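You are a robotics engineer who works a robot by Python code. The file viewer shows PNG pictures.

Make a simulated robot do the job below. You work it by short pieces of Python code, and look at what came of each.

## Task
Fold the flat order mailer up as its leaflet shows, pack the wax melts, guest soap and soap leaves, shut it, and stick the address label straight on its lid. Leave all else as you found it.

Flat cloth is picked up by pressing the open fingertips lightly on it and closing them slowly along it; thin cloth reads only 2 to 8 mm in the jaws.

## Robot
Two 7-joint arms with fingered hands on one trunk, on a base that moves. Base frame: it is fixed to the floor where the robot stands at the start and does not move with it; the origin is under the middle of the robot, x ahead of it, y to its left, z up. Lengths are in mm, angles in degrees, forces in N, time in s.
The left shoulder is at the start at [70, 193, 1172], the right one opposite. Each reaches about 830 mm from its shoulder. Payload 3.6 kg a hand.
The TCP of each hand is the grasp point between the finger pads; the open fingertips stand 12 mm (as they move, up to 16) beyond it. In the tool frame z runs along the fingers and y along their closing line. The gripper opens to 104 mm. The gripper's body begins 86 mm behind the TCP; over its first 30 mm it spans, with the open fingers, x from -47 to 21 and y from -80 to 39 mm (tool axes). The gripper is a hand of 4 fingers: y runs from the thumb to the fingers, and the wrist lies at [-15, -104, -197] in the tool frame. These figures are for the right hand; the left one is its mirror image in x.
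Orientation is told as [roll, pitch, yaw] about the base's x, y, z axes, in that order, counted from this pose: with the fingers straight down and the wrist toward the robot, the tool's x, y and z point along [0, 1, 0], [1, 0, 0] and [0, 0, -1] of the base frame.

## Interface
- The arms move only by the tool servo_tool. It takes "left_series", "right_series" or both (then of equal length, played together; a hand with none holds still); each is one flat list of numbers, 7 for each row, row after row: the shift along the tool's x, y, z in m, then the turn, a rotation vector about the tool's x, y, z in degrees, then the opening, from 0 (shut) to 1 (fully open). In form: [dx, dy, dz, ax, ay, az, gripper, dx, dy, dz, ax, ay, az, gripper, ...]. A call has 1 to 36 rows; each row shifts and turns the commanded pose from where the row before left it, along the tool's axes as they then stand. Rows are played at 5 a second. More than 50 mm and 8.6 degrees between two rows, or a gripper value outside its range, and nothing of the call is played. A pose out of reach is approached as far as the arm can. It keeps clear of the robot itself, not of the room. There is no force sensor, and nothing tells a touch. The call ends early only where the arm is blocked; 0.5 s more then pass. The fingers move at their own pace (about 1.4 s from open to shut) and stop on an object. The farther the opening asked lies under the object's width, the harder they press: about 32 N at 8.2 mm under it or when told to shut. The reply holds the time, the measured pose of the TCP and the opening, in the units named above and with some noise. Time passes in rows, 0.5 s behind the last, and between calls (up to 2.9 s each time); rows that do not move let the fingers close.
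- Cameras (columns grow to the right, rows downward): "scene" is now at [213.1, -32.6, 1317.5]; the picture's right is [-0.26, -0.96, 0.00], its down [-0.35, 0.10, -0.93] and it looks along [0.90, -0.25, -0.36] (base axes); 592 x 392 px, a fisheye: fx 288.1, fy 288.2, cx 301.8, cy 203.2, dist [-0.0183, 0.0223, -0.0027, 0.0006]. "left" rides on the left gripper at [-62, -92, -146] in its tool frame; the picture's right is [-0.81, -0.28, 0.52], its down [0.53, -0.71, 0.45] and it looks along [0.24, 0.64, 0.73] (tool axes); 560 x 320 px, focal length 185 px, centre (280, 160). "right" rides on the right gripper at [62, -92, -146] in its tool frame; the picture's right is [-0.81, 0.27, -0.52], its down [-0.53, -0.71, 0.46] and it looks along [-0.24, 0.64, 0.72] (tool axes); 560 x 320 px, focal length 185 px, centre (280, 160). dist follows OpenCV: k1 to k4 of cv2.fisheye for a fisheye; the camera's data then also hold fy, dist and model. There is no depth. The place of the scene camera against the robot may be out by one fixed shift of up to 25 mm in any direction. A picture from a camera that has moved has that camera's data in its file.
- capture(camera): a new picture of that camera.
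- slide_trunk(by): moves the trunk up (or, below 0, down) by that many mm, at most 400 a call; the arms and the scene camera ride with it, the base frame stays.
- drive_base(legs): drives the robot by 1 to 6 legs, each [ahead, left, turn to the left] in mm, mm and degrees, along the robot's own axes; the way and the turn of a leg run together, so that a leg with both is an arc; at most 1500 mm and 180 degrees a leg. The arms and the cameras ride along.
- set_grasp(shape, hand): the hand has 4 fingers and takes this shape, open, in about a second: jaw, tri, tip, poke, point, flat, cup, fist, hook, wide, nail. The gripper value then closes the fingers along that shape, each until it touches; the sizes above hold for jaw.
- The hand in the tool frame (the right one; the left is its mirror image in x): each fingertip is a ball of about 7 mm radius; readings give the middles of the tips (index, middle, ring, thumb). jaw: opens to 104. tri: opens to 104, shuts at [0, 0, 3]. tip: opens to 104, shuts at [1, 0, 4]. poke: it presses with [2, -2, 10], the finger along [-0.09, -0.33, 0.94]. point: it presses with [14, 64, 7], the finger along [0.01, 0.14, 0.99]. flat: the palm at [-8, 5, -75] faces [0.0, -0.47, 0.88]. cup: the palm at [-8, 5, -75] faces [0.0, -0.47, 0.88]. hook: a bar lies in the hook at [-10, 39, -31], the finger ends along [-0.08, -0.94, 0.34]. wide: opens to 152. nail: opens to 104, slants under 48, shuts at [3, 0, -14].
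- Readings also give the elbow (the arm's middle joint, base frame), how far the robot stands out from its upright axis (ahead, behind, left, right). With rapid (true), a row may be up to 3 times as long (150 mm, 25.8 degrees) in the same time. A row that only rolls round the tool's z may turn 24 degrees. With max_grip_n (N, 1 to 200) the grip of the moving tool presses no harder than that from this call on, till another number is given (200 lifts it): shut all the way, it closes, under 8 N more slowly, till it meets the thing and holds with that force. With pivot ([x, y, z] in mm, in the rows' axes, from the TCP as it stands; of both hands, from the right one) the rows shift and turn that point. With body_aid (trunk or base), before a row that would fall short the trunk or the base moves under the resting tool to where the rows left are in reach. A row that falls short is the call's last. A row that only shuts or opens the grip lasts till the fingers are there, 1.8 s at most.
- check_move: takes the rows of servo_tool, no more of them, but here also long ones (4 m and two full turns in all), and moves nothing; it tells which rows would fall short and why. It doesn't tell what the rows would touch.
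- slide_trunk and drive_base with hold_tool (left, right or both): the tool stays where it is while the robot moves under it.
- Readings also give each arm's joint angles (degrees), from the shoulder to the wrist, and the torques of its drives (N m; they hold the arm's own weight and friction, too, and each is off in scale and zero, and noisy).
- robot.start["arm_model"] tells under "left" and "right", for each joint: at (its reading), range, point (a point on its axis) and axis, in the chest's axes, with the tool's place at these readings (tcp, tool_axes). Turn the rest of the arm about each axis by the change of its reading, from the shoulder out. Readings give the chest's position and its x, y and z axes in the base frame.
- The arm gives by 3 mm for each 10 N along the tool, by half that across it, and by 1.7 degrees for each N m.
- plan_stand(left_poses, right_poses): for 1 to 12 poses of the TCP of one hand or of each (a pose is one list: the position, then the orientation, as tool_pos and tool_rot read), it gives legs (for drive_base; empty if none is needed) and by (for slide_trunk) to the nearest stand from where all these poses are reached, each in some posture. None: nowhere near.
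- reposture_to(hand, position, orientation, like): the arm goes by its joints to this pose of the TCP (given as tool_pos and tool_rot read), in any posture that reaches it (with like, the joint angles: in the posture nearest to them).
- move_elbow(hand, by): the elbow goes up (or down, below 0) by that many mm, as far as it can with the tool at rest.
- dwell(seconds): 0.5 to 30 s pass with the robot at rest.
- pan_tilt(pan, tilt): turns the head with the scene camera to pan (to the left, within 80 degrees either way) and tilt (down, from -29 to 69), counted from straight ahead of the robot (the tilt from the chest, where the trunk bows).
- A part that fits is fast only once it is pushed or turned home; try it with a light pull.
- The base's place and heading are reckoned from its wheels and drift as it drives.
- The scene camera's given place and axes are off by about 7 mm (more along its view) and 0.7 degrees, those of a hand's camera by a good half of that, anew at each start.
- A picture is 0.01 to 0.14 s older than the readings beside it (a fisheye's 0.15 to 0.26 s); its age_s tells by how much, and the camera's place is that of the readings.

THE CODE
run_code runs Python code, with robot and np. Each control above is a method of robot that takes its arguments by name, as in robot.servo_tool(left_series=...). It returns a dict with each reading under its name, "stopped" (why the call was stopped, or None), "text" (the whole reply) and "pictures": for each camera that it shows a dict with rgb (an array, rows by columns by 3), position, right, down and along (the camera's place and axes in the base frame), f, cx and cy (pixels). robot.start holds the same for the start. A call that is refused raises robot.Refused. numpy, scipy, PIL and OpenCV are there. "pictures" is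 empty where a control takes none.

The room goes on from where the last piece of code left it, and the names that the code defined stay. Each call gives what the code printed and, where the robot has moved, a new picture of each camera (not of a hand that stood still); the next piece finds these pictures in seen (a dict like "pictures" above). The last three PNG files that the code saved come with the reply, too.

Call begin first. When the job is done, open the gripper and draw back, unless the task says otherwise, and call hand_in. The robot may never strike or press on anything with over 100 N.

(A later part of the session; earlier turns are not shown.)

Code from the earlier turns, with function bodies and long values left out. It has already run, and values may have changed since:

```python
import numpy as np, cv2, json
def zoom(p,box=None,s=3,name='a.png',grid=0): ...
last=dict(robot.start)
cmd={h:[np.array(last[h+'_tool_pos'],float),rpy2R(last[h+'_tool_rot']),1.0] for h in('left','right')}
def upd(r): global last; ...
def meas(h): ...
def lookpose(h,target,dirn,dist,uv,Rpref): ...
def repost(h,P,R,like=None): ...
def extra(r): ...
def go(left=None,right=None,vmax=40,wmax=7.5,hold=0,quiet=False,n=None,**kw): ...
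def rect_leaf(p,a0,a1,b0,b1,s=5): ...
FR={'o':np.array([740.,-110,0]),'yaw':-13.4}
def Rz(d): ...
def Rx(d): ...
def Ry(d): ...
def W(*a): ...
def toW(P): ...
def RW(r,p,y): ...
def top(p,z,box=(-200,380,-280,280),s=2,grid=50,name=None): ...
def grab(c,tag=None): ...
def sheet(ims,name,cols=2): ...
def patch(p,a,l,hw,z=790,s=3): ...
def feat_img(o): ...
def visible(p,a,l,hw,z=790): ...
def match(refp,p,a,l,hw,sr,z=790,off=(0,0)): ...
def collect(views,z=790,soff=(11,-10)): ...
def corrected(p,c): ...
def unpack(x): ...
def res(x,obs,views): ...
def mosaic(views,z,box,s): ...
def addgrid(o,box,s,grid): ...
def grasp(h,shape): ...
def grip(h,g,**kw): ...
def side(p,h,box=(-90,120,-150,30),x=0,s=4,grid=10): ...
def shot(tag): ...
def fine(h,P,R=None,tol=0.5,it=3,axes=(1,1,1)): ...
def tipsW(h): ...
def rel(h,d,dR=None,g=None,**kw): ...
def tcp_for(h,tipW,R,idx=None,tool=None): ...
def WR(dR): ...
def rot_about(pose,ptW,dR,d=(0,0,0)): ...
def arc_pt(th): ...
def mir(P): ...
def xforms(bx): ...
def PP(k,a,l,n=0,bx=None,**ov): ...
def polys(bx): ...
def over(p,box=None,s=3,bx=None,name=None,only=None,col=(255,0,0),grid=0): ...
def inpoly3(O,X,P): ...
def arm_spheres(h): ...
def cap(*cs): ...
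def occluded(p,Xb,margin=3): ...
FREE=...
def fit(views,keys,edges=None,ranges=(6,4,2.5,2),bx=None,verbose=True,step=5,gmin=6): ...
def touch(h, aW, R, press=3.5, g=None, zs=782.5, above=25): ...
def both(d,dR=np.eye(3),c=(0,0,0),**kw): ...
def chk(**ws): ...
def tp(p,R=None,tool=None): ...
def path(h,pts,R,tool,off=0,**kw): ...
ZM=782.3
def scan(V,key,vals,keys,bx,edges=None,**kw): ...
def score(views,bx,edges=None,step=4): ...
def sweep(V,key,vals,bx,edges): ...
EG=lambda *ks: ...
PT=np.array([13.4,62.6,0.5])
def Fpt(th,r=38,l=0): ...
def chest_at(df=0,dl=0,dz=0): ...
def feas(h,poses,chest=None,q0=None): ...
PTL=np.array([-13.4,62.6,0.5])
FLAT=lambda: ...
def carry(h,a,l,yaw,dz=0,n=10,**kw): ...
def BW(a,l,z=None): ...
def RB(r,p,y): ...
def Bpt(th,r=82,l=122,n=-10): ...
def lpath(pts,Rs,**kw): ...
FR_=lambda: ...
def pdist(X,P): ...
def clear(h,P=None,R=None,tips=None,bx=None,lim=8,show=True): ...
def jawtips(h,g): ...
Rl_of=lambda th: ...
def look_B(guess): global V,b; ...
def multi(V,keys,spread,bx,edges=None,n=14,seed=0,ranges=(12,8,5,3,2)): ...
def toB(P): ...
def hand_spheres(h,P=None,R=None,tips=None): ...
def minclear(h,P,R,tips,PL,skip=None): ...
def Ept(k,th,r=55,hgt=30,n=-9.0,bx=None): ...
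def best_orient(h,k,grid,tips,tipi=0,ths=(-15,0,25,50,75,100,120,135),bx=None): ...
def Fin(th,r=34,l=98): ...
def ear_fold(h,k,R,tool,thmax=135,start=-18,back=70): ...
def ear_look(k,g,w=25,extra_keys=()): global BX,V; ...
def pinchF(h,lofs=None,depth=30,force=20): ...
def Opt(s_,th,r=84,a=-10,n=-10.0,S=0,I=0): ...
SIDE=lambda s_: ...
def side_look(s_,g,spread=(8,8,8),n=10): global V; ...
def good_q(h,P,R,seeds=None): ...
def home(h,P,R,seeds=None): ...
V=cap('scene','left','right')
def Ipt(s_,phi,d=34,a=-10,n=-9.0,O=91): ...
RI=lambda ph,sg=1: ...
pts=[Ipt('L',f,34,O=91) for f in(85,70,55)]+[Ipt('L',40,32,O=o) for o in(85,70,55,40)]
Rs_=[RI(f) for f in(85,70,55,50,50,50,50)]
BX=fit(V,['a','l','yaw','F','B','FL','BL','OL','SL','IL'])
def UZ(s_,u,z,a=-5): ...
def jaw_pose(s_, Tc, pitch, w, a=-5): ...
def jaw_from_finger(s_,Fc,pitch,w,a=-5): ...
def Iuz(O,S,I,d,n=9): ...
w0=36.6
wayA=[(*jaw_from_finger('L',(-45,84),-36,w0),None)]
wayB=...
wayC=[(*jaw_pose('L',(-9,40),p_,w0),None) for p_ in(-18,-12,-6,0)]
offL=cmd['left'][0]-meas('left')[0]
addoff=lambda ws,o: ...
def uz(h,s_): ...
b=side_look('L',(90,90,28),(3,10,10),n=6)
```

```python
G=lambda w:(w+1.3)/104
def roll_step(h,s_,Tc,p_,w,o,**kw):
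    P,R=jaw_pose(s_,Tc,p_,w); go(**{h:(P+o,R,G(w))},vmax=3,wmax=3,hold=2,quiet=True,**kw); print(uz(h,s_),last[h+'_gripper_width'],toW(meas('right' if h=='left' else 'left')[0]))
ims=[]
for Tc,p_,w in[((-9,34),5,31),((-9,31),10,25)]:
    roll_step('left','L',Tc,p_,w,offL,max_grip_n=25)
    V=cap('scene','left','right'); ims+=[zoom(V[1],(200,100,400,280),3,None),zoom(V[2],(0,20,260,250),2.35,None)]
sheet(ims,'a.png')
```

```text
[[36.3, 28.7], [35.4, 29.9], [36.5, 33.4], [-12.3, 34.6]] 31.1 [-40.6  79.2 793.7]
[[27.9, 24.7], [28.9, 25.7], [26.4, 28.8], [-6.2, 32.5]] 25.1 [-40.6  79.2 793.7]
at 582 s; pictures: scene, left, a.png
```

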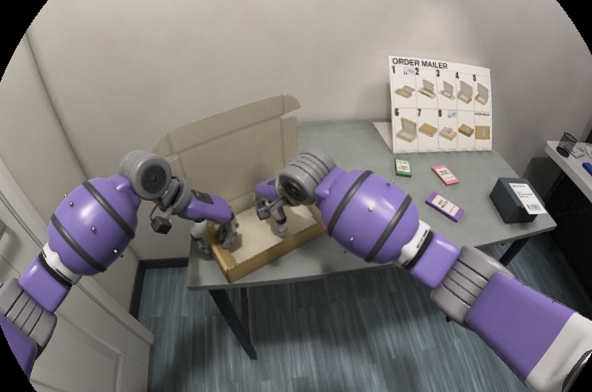

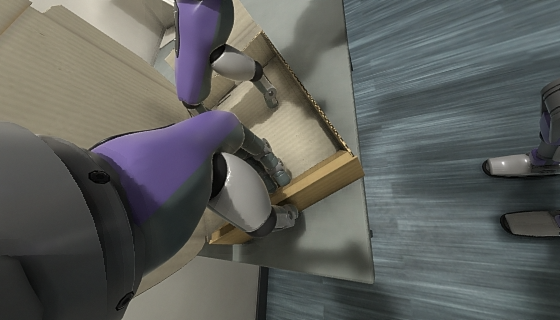

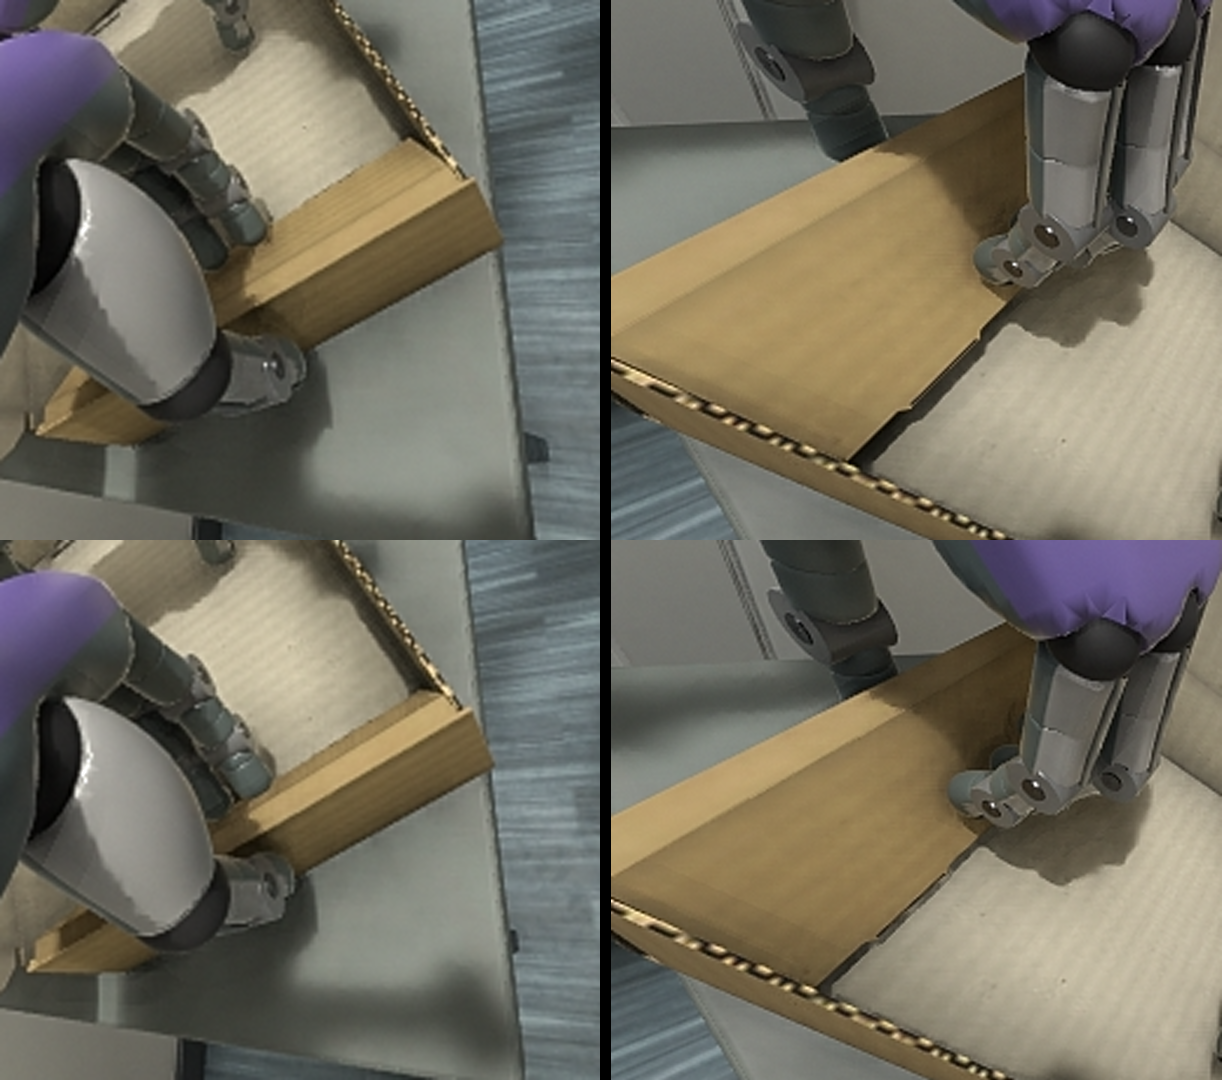

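```python
ims=[]
for Tc,p_,w in[((-9,29),12,18),((-9,28),14,11)]:
    roll_step('left','L',Tc,p_,w,offL,max_grip_n=32)
    V=cap('scene','left','right'); ims+=[zoom(V[1],(200,100,400,280),3,None),zoom(V[2],(0,20,260,250),2.35,None)]
sheet(ims,'a.png'); print(last['left_fingertips'])
```

```text
[[22.6, 22.9], [24.7, 22.5], [22.7, 25.8], [-5.2, 29.8]] 21.1 [-40.6  79.2 793.7]
[[13.4, 22.4], [14.0, 23.5], [15.2, 26.4], [-4.2, 28.9]] 13.3 [-40.6  79.1 793.7]
[[-5.5, 11.1, 3.4], [11.3, 11.4, 2.2], [27.1, 11.9, -0.9], [-1.0, -7.5, 1.2]]
at 585 s; pictures: scene, left, a.png
```

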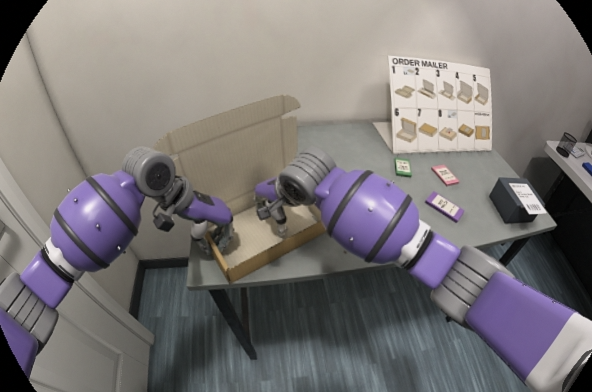

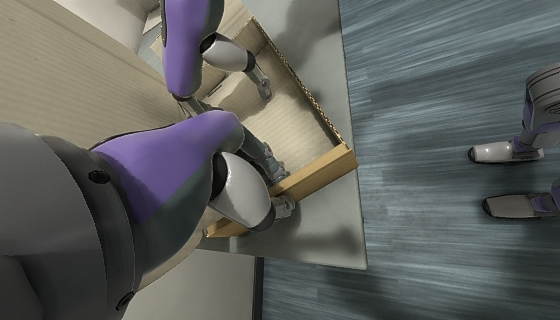

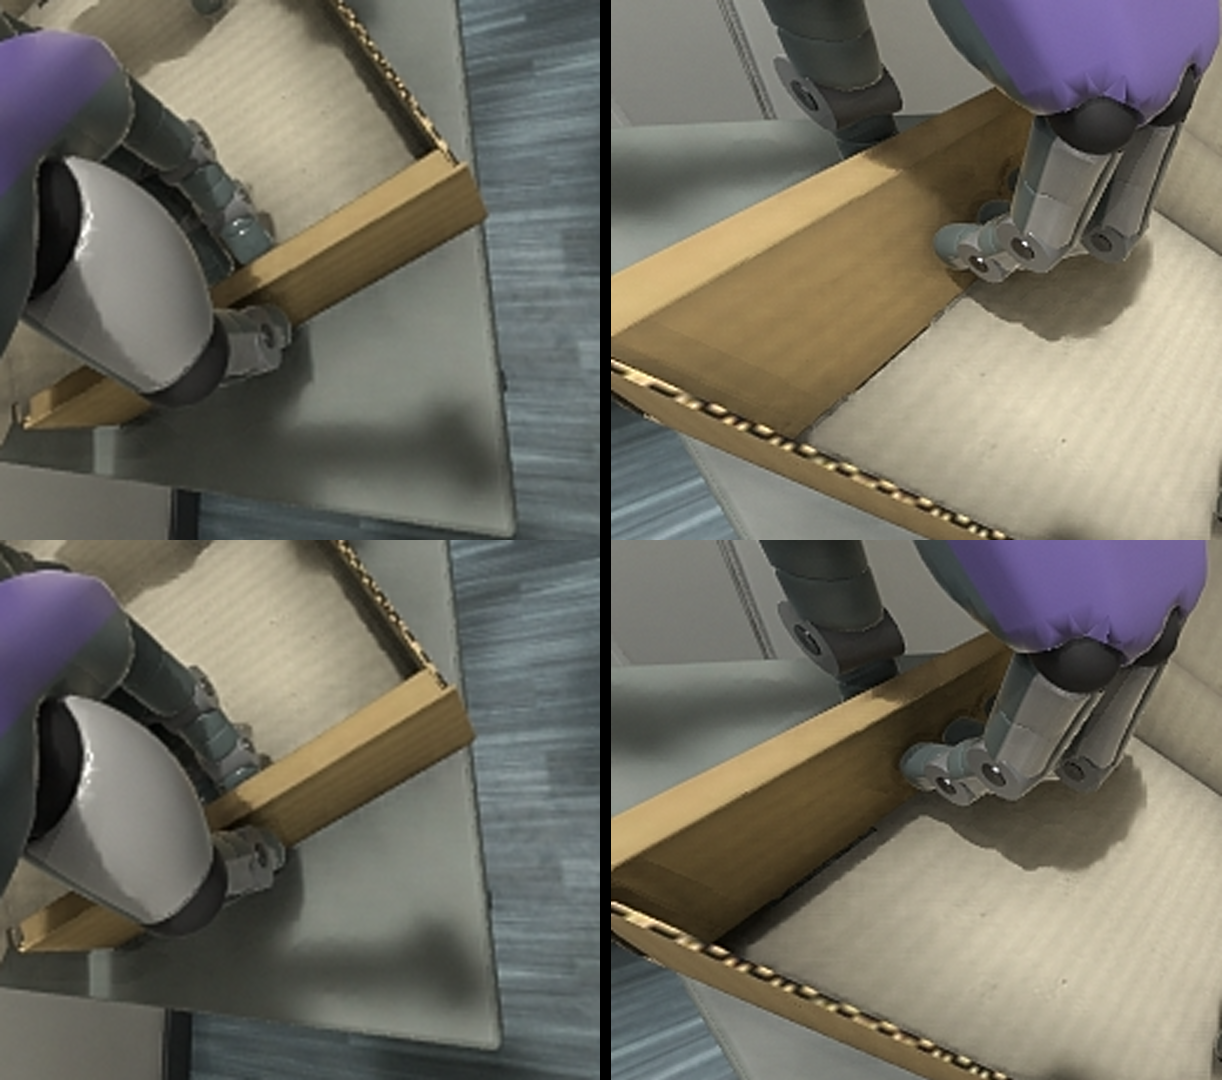

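```python
ims=[zoom(V[2],(20,90,170,200),4,None)]
grip('left',G(22),hold=2); V=cap('scene','left','right'); ims.append(zoom(V[2],(20,90,170,200),4,None)); print(uz('left','L'))
grip('left',G(36),hold=2); V=cap('scene','left','right'); ims.append(zoom(V[2],(20,90,170,200),4,None))
rel('left',(0,0,50),vmax=12,hold=2); V=cap('scene','left','right'); ims.append(zoom(V[2],(20,90,170,200),4,None))
sheet(ims,'a.png')
```

```text
[[19.9, 19.3], [20.5, 18.6], [21.9, 23.2], [-16.7, 29.0]]
at 590 s; pictures: scene, left, a.png
```

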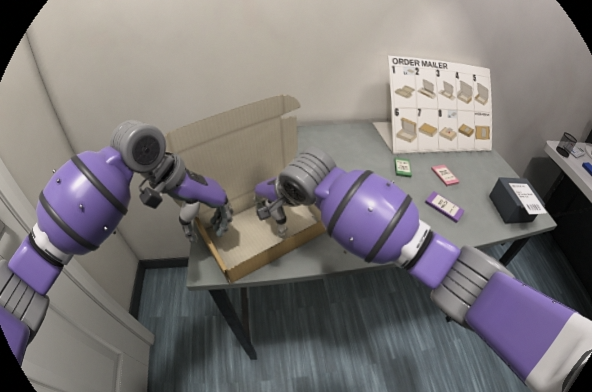

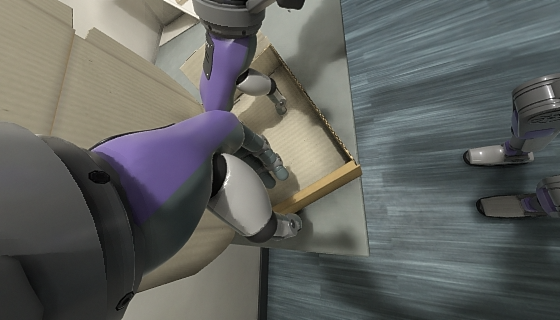

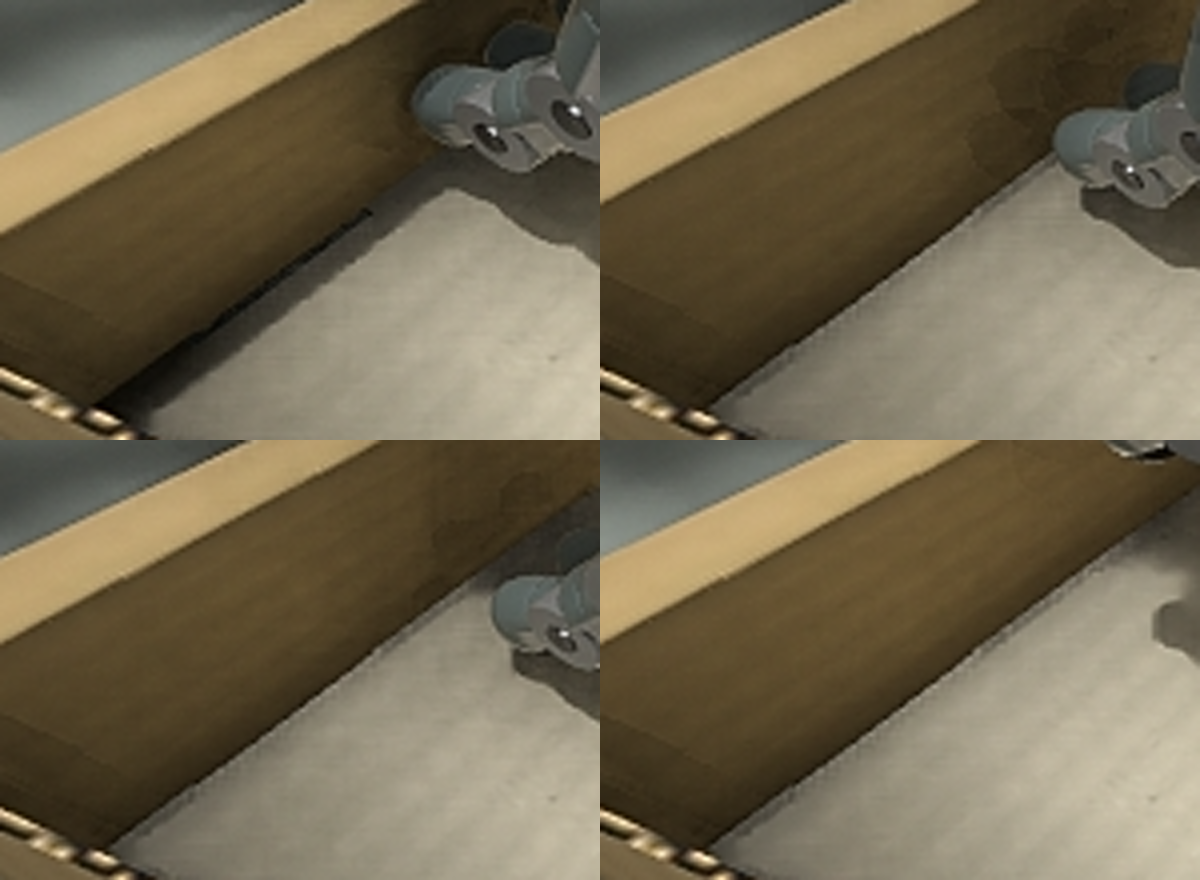

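```python
go(left=(W(BW(-30,190,900)),RB(0,-10,-70),None),vmax=20,hold=2,quiet=True)
V=cap('scene','left','right')
FREE2=dict(FREE); 
for s_ in 'LR': FREE2['S'+s_]=[1,3]; FREE2['O'+s_]=[0,2]
for k in('FL','BL'): FREE2.pop(k)
BX.update(OL=87,SL=92,IL=88,FL=90,BL=90)
b=multi(V,['a','l','yaw','F','B','OL','SL','IL'],[2,2,1,2,3,4,8,8],BX,FREE2,n=8,ranges=(6,4,2))
BX=b
sheet([over(V[1],(220,60,480,300),2.5,b),over(V[2],(0,0,260,240),2.5,b)],'a.png')
sheet([zoom(V[1],(220,60,480,300),2.5,None),zoom(V[2],(0,0,260,240),2.5,None)],'b.png')
```

```text
score 15622
{'a': -52.1, 'l': 99.2, 'yaw': 26.5, 'F': 91.2, 'B': 86.3, 'OL': 87.1, 'SL': 40.5, 'IL': 131.6} n [235, 243, 164] med 0.28
at 592 s; pictures: scene, left, a.png, b.png
```

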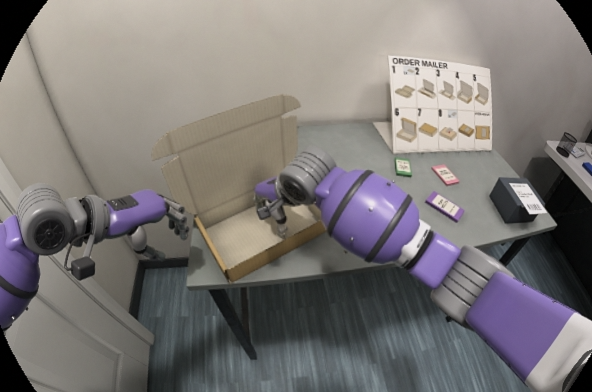

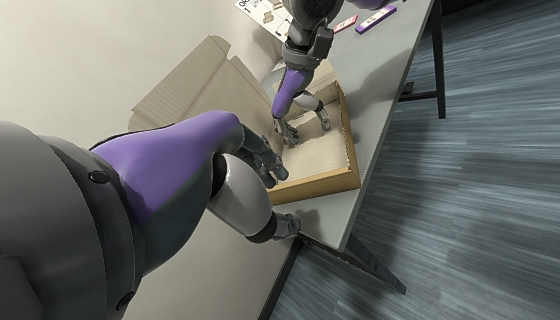

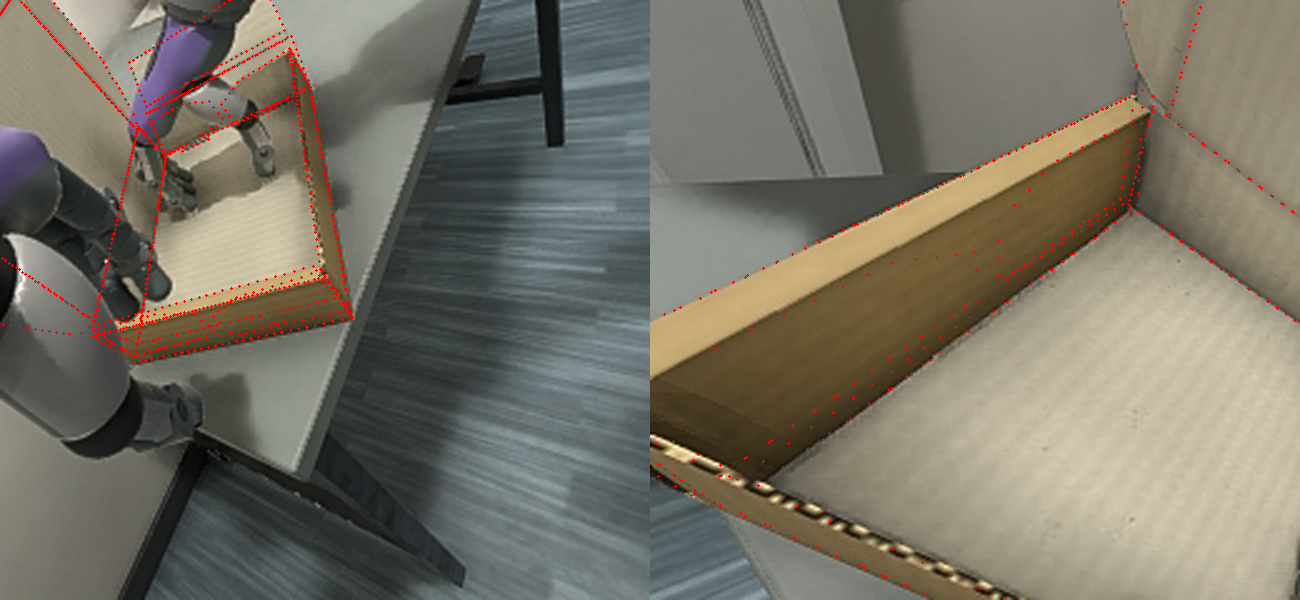

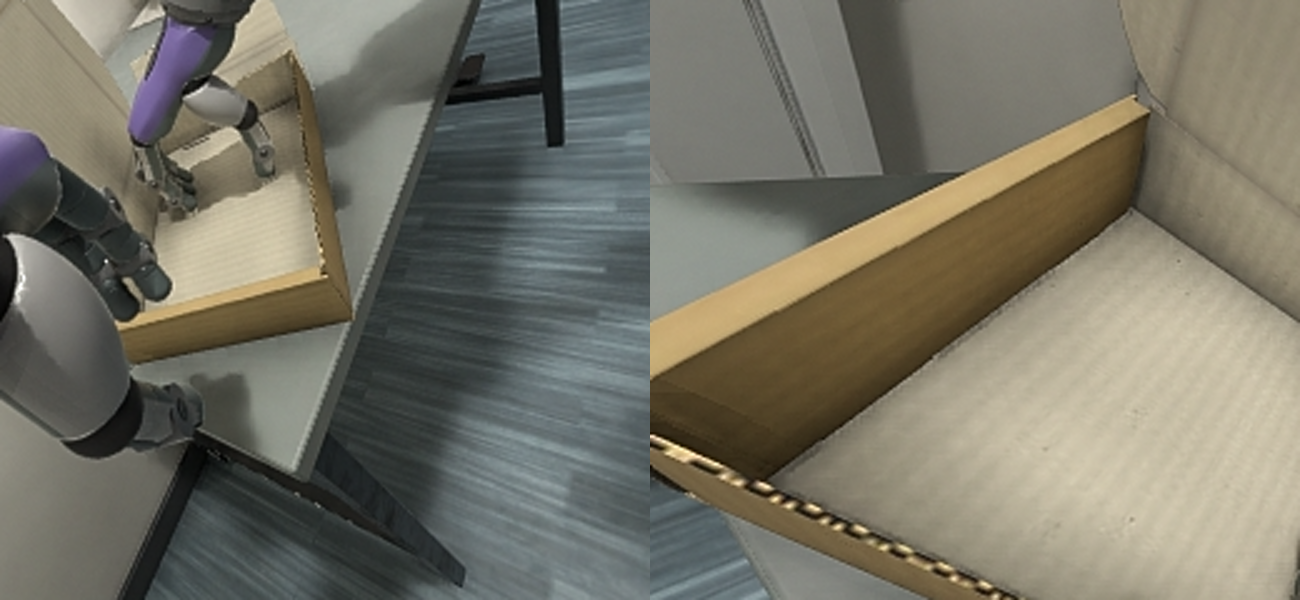

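```python
BX.update(OL=88,SL=90,IL=88)
go(left=(W(-170,330,930),RW(0,-5,-40),None),vmax=30)
rel('right',(0,0,20),vmax=8)
go(right=(W(BW(-5,-20,870)),None,0.3),vmax=20,quiet=True)
Rg=RB(0,0,0); gp=PP('F',-78.5-30,8,-1)
poses=[rot_about((W(gp),Rg),(BX['a'],BX['l'],0),Rz(-dy),(0,-42*dy/48,0)) for dy in(0,25,48)]
assert chk(right=[(W(gp+(0,0,60)),Rg,None)]+[(*p_,None) for p_ in poses])
pinchF('right')
carry('right',-50,60,-20,dz=1.5,n=14,vmax=10,wmax=3)
go(right=(None,None,0.3),hold=3,quiet=True,max_grip_n=200); rel('right',(0,0,70),vmax=15)
go(right=(W(-150,-120,930),RW(0,-15,35),None),vmax=30)
V=cap('scene','left','right')
BX=multi(V,['a','l','yaw','F','B'],[12,12,6,3,2],BX,FREE2,n=10)
over(V[0],(150,60,450,330),3,name='a.png')
```

```text
left [643.1 263.  930.1] [ -0.4  -5.1 -52.5] err [-0.9 -0.7  0.1] 0.4 w 35.4 q [55, 77, -29, 120, 82, -52, -4]
every row is in reach
right [642.   24.8 812.9] [  0.    0.5 -32. ] err [1.8 0.9 1.2] 0.1 w 0.0 q [64, 3, -53, 95, -5, -102, 67]
right [ 569.6 -182.3  930.8] [ -0.2 -15.1  22.4] err [ 2.7 -2.2  0.8] 0.3 w 31.3 q [50, 61, -23, 124, 62, -54, 8]
score 27418
{'a': -55.8, 'l': 55.4, 'yaw': -25.4, 'F': 92.8, 'B': 85.0} n [424, 359, 434] med 0.48
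at 615 s; pictures: scene, right, left, a.png
```

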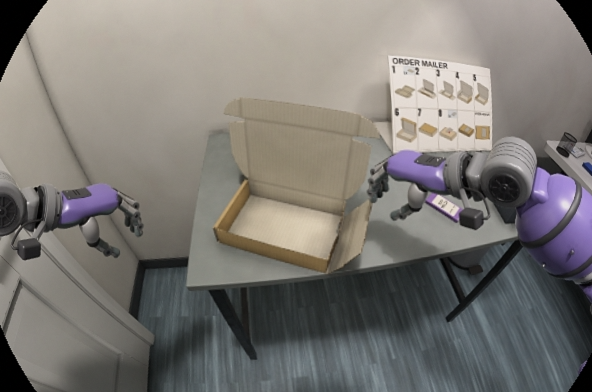

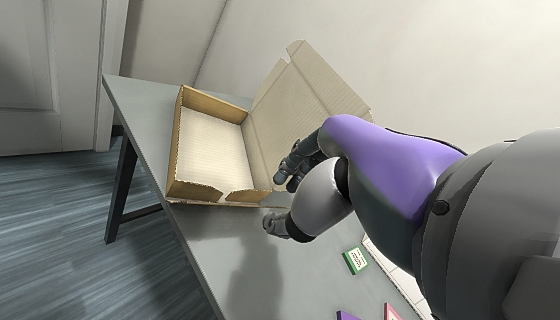

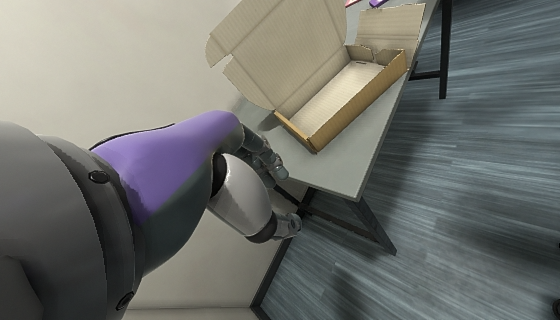

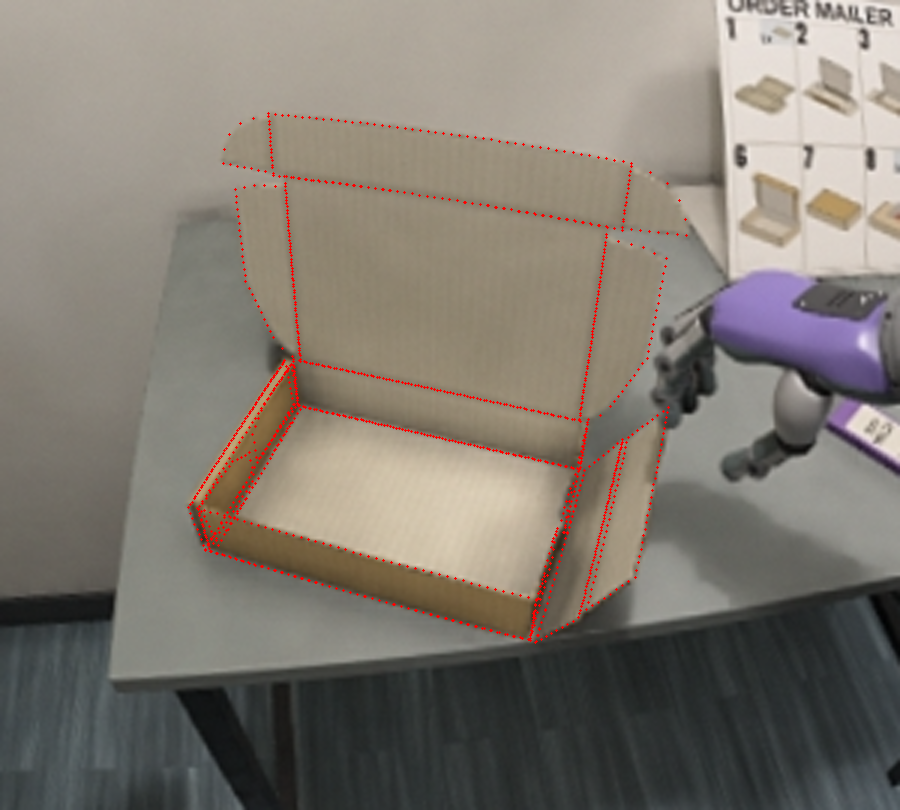

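```python
def elbow(h,by):
    r=upd(robot.move_elbow(hand=h,by=by)); e=extra(r)
    if e: print('NOTE',e)
    print(h,np.round(last[h+'_joint angles']).astype(int).tolist())
elbow('left',-100)
go(left=[(W(BW(-70,60,930)),RB(0,0,0),0.6),(W(BW(0,25,880)),RB(0,0,0),0.6)],vmax=30,hold=2,max_grip_n=200)
V=cap('scene','left','right'); BX=fit(V,['a','l','yaw','F','B','FR','BR','OR'],FREE2)
touch('left',BW(0,25)[:2],RB(0,0,0),7,above=30)
Rp=RB(0,-45,90)
way=[tp(BW(-10,-235,900),RB(0,-35,85),PT),tp(Opt('R',48,r=85)+Rz(BX['yaw'])@np.array([0,-15,0]),Rp,PT)]
assert chk(right=way+[tp(Opt('R',t),Rp,PT) for t in(60,90,110)]+[(*jaw_pose('R',(-9,28),14,12),None)])
go(right=way[0],vmax=25); grasp('right','point')
go(right=way[1],vmax=20,hold=1); fine('right',way[1][0],Rp,tol=0.8); offR=cmd['right'][0]-meas('right')[0]
path('right',[Opt('R',t,r=85-t*0.03) for t in np.arange(50,101,5.)],Rp,PT,offR,vmax=8,hold=1)
phs=np.arange(24,103,6.5)
go(right=[(W(Ipt('R',f,np.interp(f,[17,90],[30,33]),O=92))-RI(f,-1)@PT+offR,RI(f,-1),None) for f in phs],vmax=6,hold=1,quiet=True)
b=side_look('R',(92,75,10),(3,8,8),n=5); print(toB(tipsW('right')[0]))
sheet([over(V[1],(240,0,560,320),2,b),over(V[2],(0,0,320,320),2,b)],'b.png')
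```

```text
left [41, 56, -2, 120, 73, -74, -10]
left [712.8  -9.1 880.2] [ -0.1  -0.2 -37.9] err [1.  0.1 0.2] 0.2 w 62.1 q [75, 14, -42, 91, 30, -81, 20]
{'a': -55.2, 'l': 55.4, 'yaw': -25.7, 'F': 92.5, 'B': 84.7, 'FR': 89.9, 'BR': 89.0, 'OR': 58.5} n [358, 259, 388] med 0.51
left touch [-44.1  79.1 793.3] tips z [789.9 789.3 793.4 790. ]
every row is in reach
right [ 517.9 -256.8  865.2] [ -0.1 -35.4  46.6] err [-0.8 -2.1  0.7] 0.5 w 31.3 q [25, 57, -2, 94, 127, -56, -82]
right [ 548.8 -223.1  795.7] [  0.  -44.9  51.8] err [0.5 1.2 0.8] 0.1 w 0.0 q [37, 42, -10, 73, 129, -68, -99]
score 3670
{'OR': 94.5, 'SR': 85.5, 'IR': 2.4} n [53, 36, 30] med 0.37
box [-55.3, 55.4, -25.1]
[ -8.4 -82.   50.9]
at 636 s; pictures: scene, right, left, b.png
```

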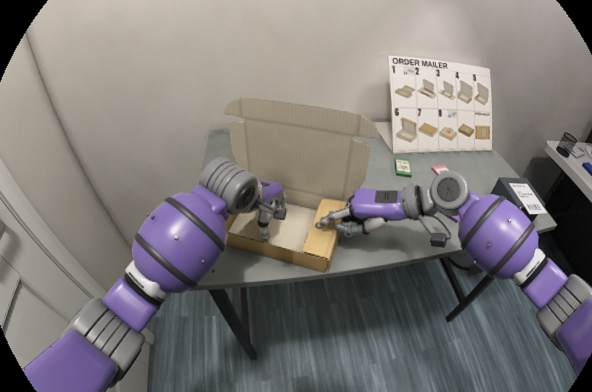

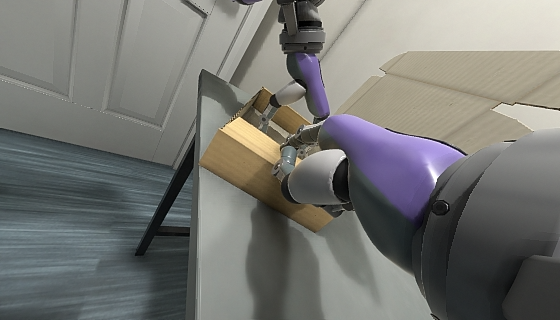

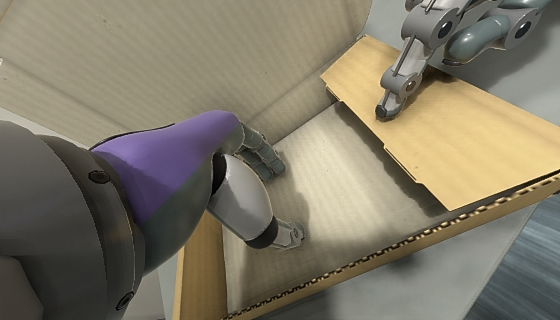

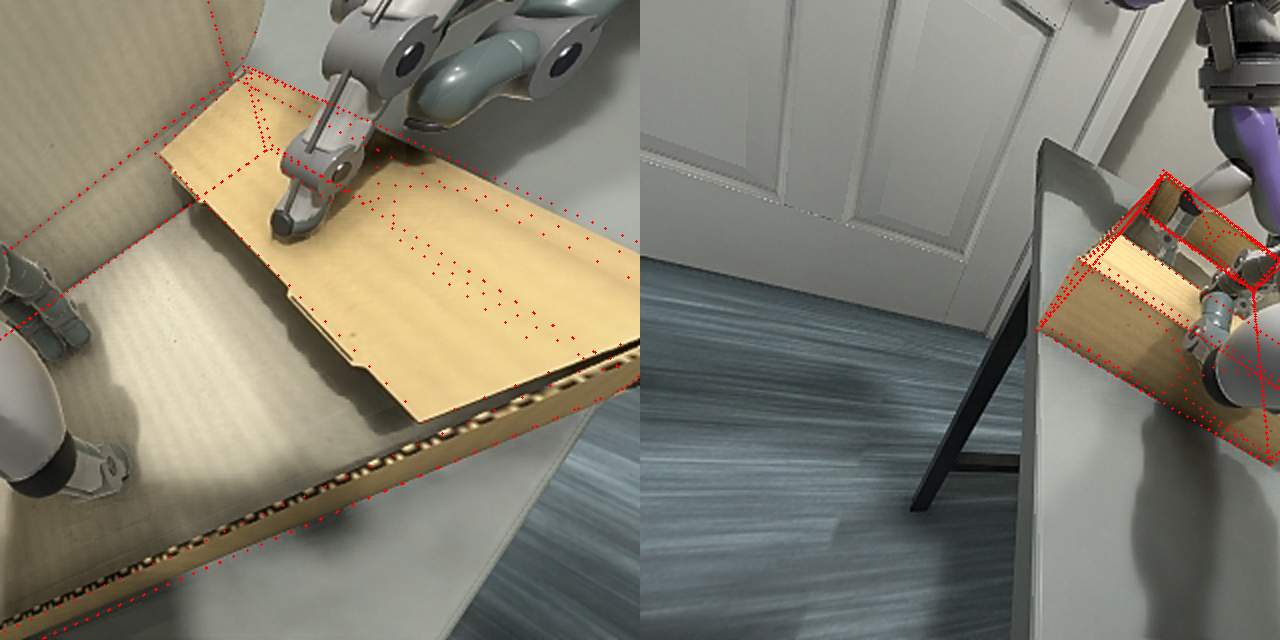

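```python
pts=[Ipt('R',f,33,O=91) for f in(85,70,55)]+[Ipt('R',45,32,O=o) for o in(85,70,55,40)]
Rs_=[RI(f,-1) for f in(85,70,55,50,50,50,50)]
go(right=[(W(p)-R@PT+offR,R,None) for p,R in zip(pts,Rs_)],vmax=8,hold=2,quiet=True)
rel('right',Rz(BX['yaw'])@np.array([0,-35,40]),vmax=15)
grasp('right','jaw'); grip('right',0.365,hold=2); print(last['right_gripper_width'],last['right_fingertips'])
b=side_look('R',(66,48,0),(6,12,3),n=8); BX.update({k:b[k] for k in('OR','SR','IR')})
BX=fit(V,['a','l','yaw','F','B','FR','BR','OR','SR'],FREE2)
wayA=[(*jaw_from_finger('R',(-45,84),-36,w0),None)]
wayB=[(*jaw_from_finger('R',F_,-36,w0),None) for F_ in[(-14,81),(4,82),(19,79),(29,75)]]+[(*jaw_pose('R',(-9,40),p_,w0),None) for p_ in(-36,-30,-24)]
wayC=[(*jaw_pose('R',(-9,40),p_,w0),None) for p_ in(-18,-12,-6,0)]
assert chk(right=wayA+wayB+wayC+[(*jaw_pose('R',(-9,28),18,12),None)])
go(right=wayA,vmax=20,hold=1,quiet=True)
fine('right',wayA[0][0],wayA[0][1],tol=0.7); offR=cmd['right'][0]-meas('right')[0]
go(right=addoff(wayB,offR),vmax=6,wmax=3,hold=1,quiet=True); print(uz('right','R'))
go(right=addoff(wayC,offR),vmax=6,wmax=3,hold=1,quiet=True); print(uz('right','R'),last['right_gripper_width'])
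V=cap('scene','left','right'); sheet([zoom(V[2],(160,100,360,280),3,None),zoom(V[1],(300,20,560,250),2.35,None)],'a.png')
```

```text
37.3 [[5.5, 25.8, 3.4], [-11.1, 25.7, 3.8], [-27.0, 26.0, 0.1], [-0.2, -27.4, 2.6]]
score 3224
{'OR': 69.1, 'SR': 58.0, 'IR': -14.3} n [56, 7, 44] med 0.3
box [-55.1, 56.1, -25.6]
{'a': -55.4, 'l': 56.1, 'yaw': -25.8, 'F': 93.2, 'B': 85.4, 'FR': 90.3, 'BR': 90.2, 'OR': 68.7, 'SR': 58.9} n [283, 159, 183] med 0.48
every row is in reach
[[39.9, 61.5], [39.9, 61.2], [38.7, 64.8], [-9.0, 40.5]]
[[44.9, 40.0], [44.9, 39.6], [45.2, 43.3], [-8.2, 40.8]] 36.9
at 654 s; pictures: scene, right, a.png
```

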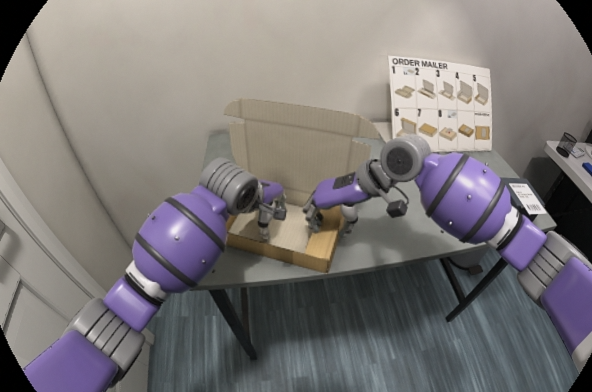

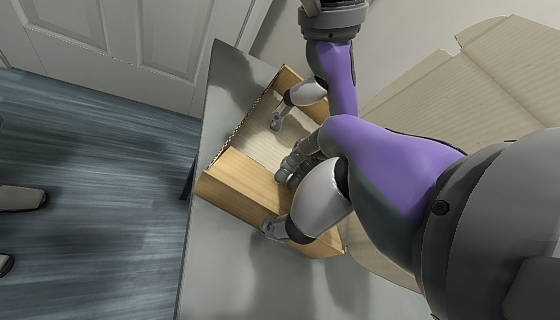

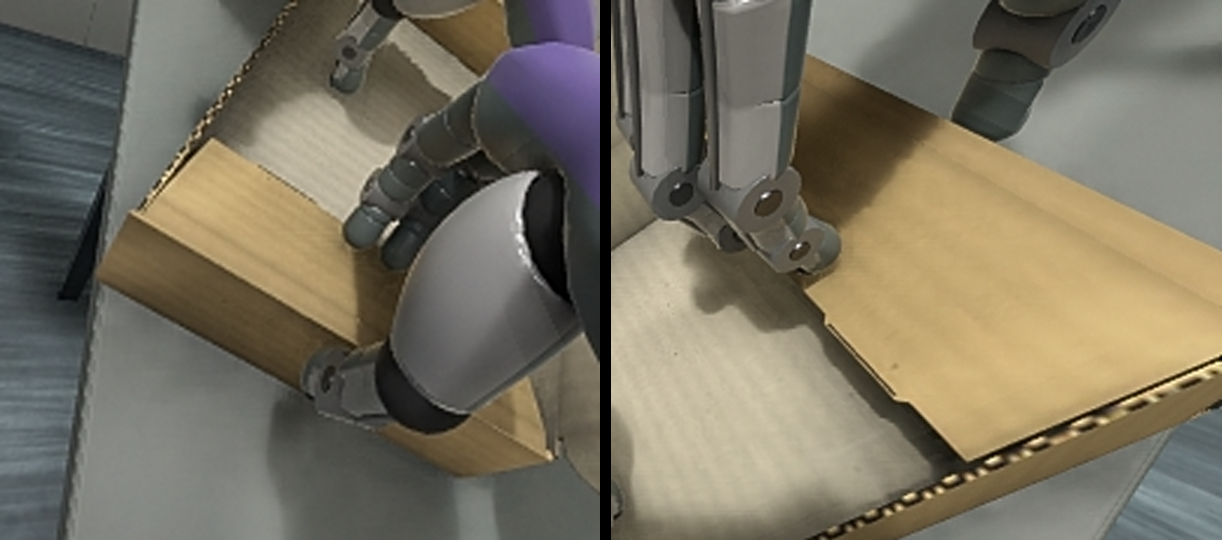

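```python
ims=[]
o2=offR+Rz(FR['yaw']+BX['yaw'])@np.array([0,-1.5,0])
for Tc,p_,w in[((-9,34),5,31),((-9,31),10,25),((-9,29),12,18),((-9,28),14,11)]:
    roll_step('right','R',Tc,p_,w,o2,max_grip_n=32)
    V=cap('scene','left','right'); ims+=[zoom(V[1],(300,20,560,250),2.3,None)]
sheet(ims,'a.png'); print(last['right_fingertips'])
```

```text
[[33.3, 31.5], [35.8, 32.0], [32.4, 35.5], [-6.3, 36.8]] 30.6 [-44.   78.8 793. ]
[[29.1, 24.9], [31.0, 26.1], [28.2, 29.7], [-6.5, 33.0]] 27.1 [-44.1  78.8 793. ]
[[24.4, 24.0], [26.0, 23.9], [23.0, 27.8], [-4.8, 32.0]] 20.8 [-44.1  78.8 793. ]
[[14.0, 24.9], [13.8, 25.5], [14.4, 28.8], [-5.1, 31.1]] 13.3 [-44.1  78.8 793.1]
[[5.1, 11.4, 2.6], [-10.7, 11.2, 2.1], [-27.8, 11.1, -1.2], [0.7, -8.6, 1.2]]
at 660 s; pictures: scene, right, a.png
```

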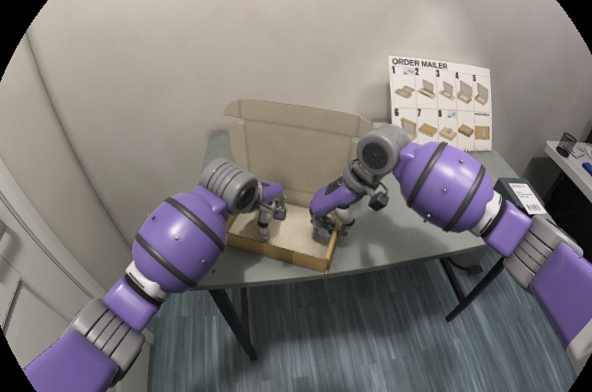

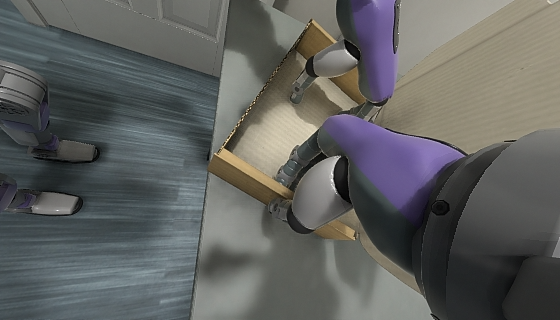

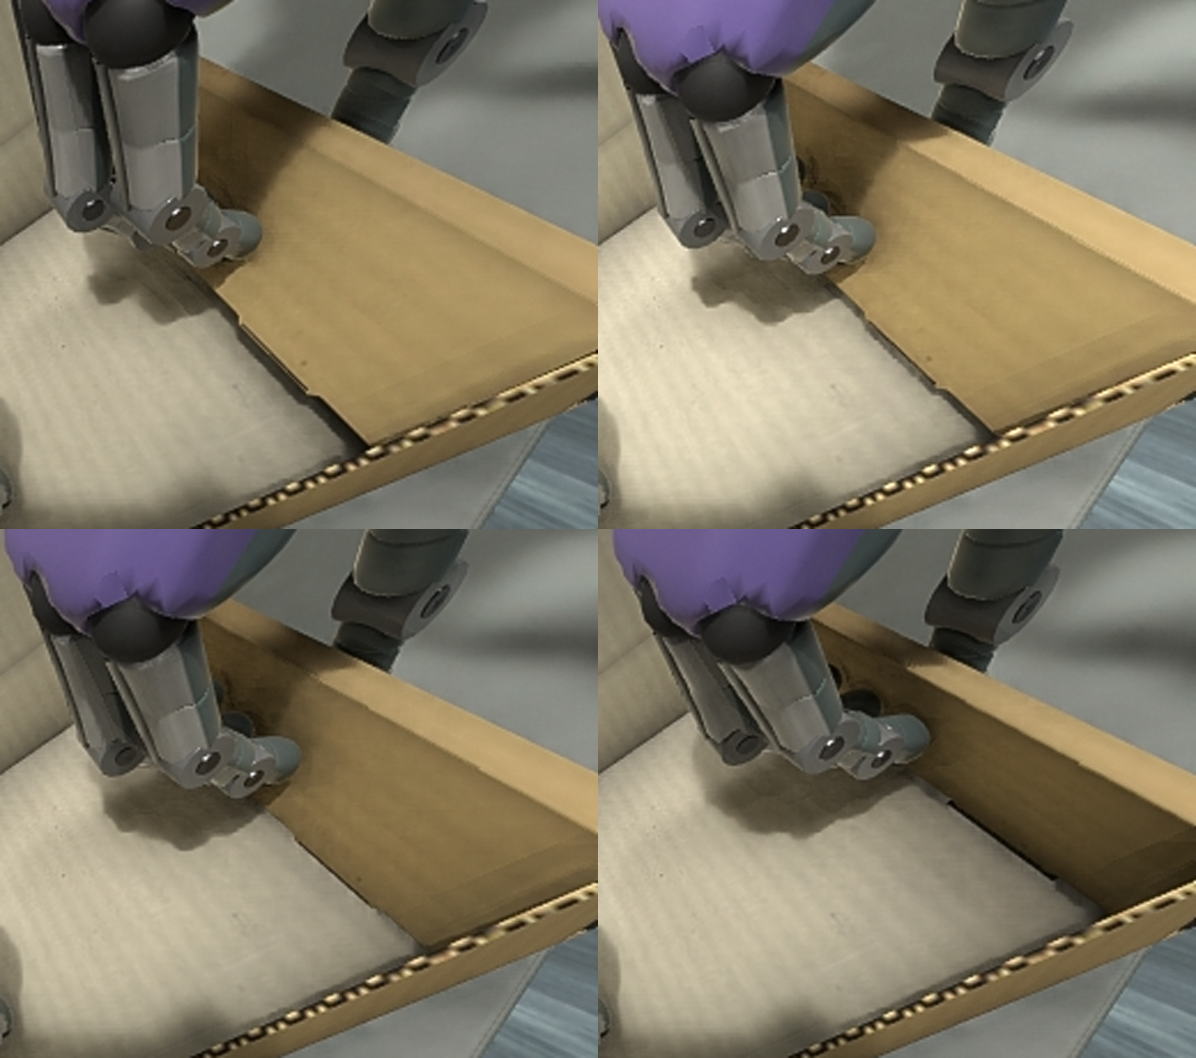

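```python
grip('right',G(22),hold=2); grip('right',G(36),hold=2)
rel('right',(0,0,50),vmax=12,hold=2,max_grip_n=200); V=cap('scene','left','right'); im1=zoom(V[1],(300,20,560,250),2.3,None)
go(right=(W(BW(-60,-190,910)),RB(0,-5,60),None),vmax=20,hold=1,quiet=True)
rel('left',(0,0,25),vmax=8); go(left=(W(BW(-50,120,920)),RB(0,0,-5),None),vmax=20,hold=2,quiet=True)
V=cap('scene','left','right')
FREE3={'F':[1],'DL':range(7),'DR':range(7),'TL':range(6),'TR':range(6),'T':[1],'OL':[0,2],'OR':[0,2],'SL':[3],'SR':[3],'base':[3]}
BX.update(OR=88,SR=90,IR=88,FR=90,BR=90,FL=90,BL=90)
BX=fit(V,['a','l','yaw','F','B','lid','OL','OR'],FREE3)
sheet([im1,zoom(V[0],(200,160,380,290),3.3,None),zoom(V[1],(280,30,540,260),2.3,None),zoom(V[2],(40,20,300,250),2.3,None)],'a.png')
```

```text
{'a': -51.4, 'l': 54.3, 'yaw': -25.7, 'F': 88.9, 'B': 89.7, 'lid': -3.2, 'OL': 87.4, 'OR': 89.4} n [312, 163, 223] med 0.44
at 669 s; pictures: scene, right, left, a.png
```

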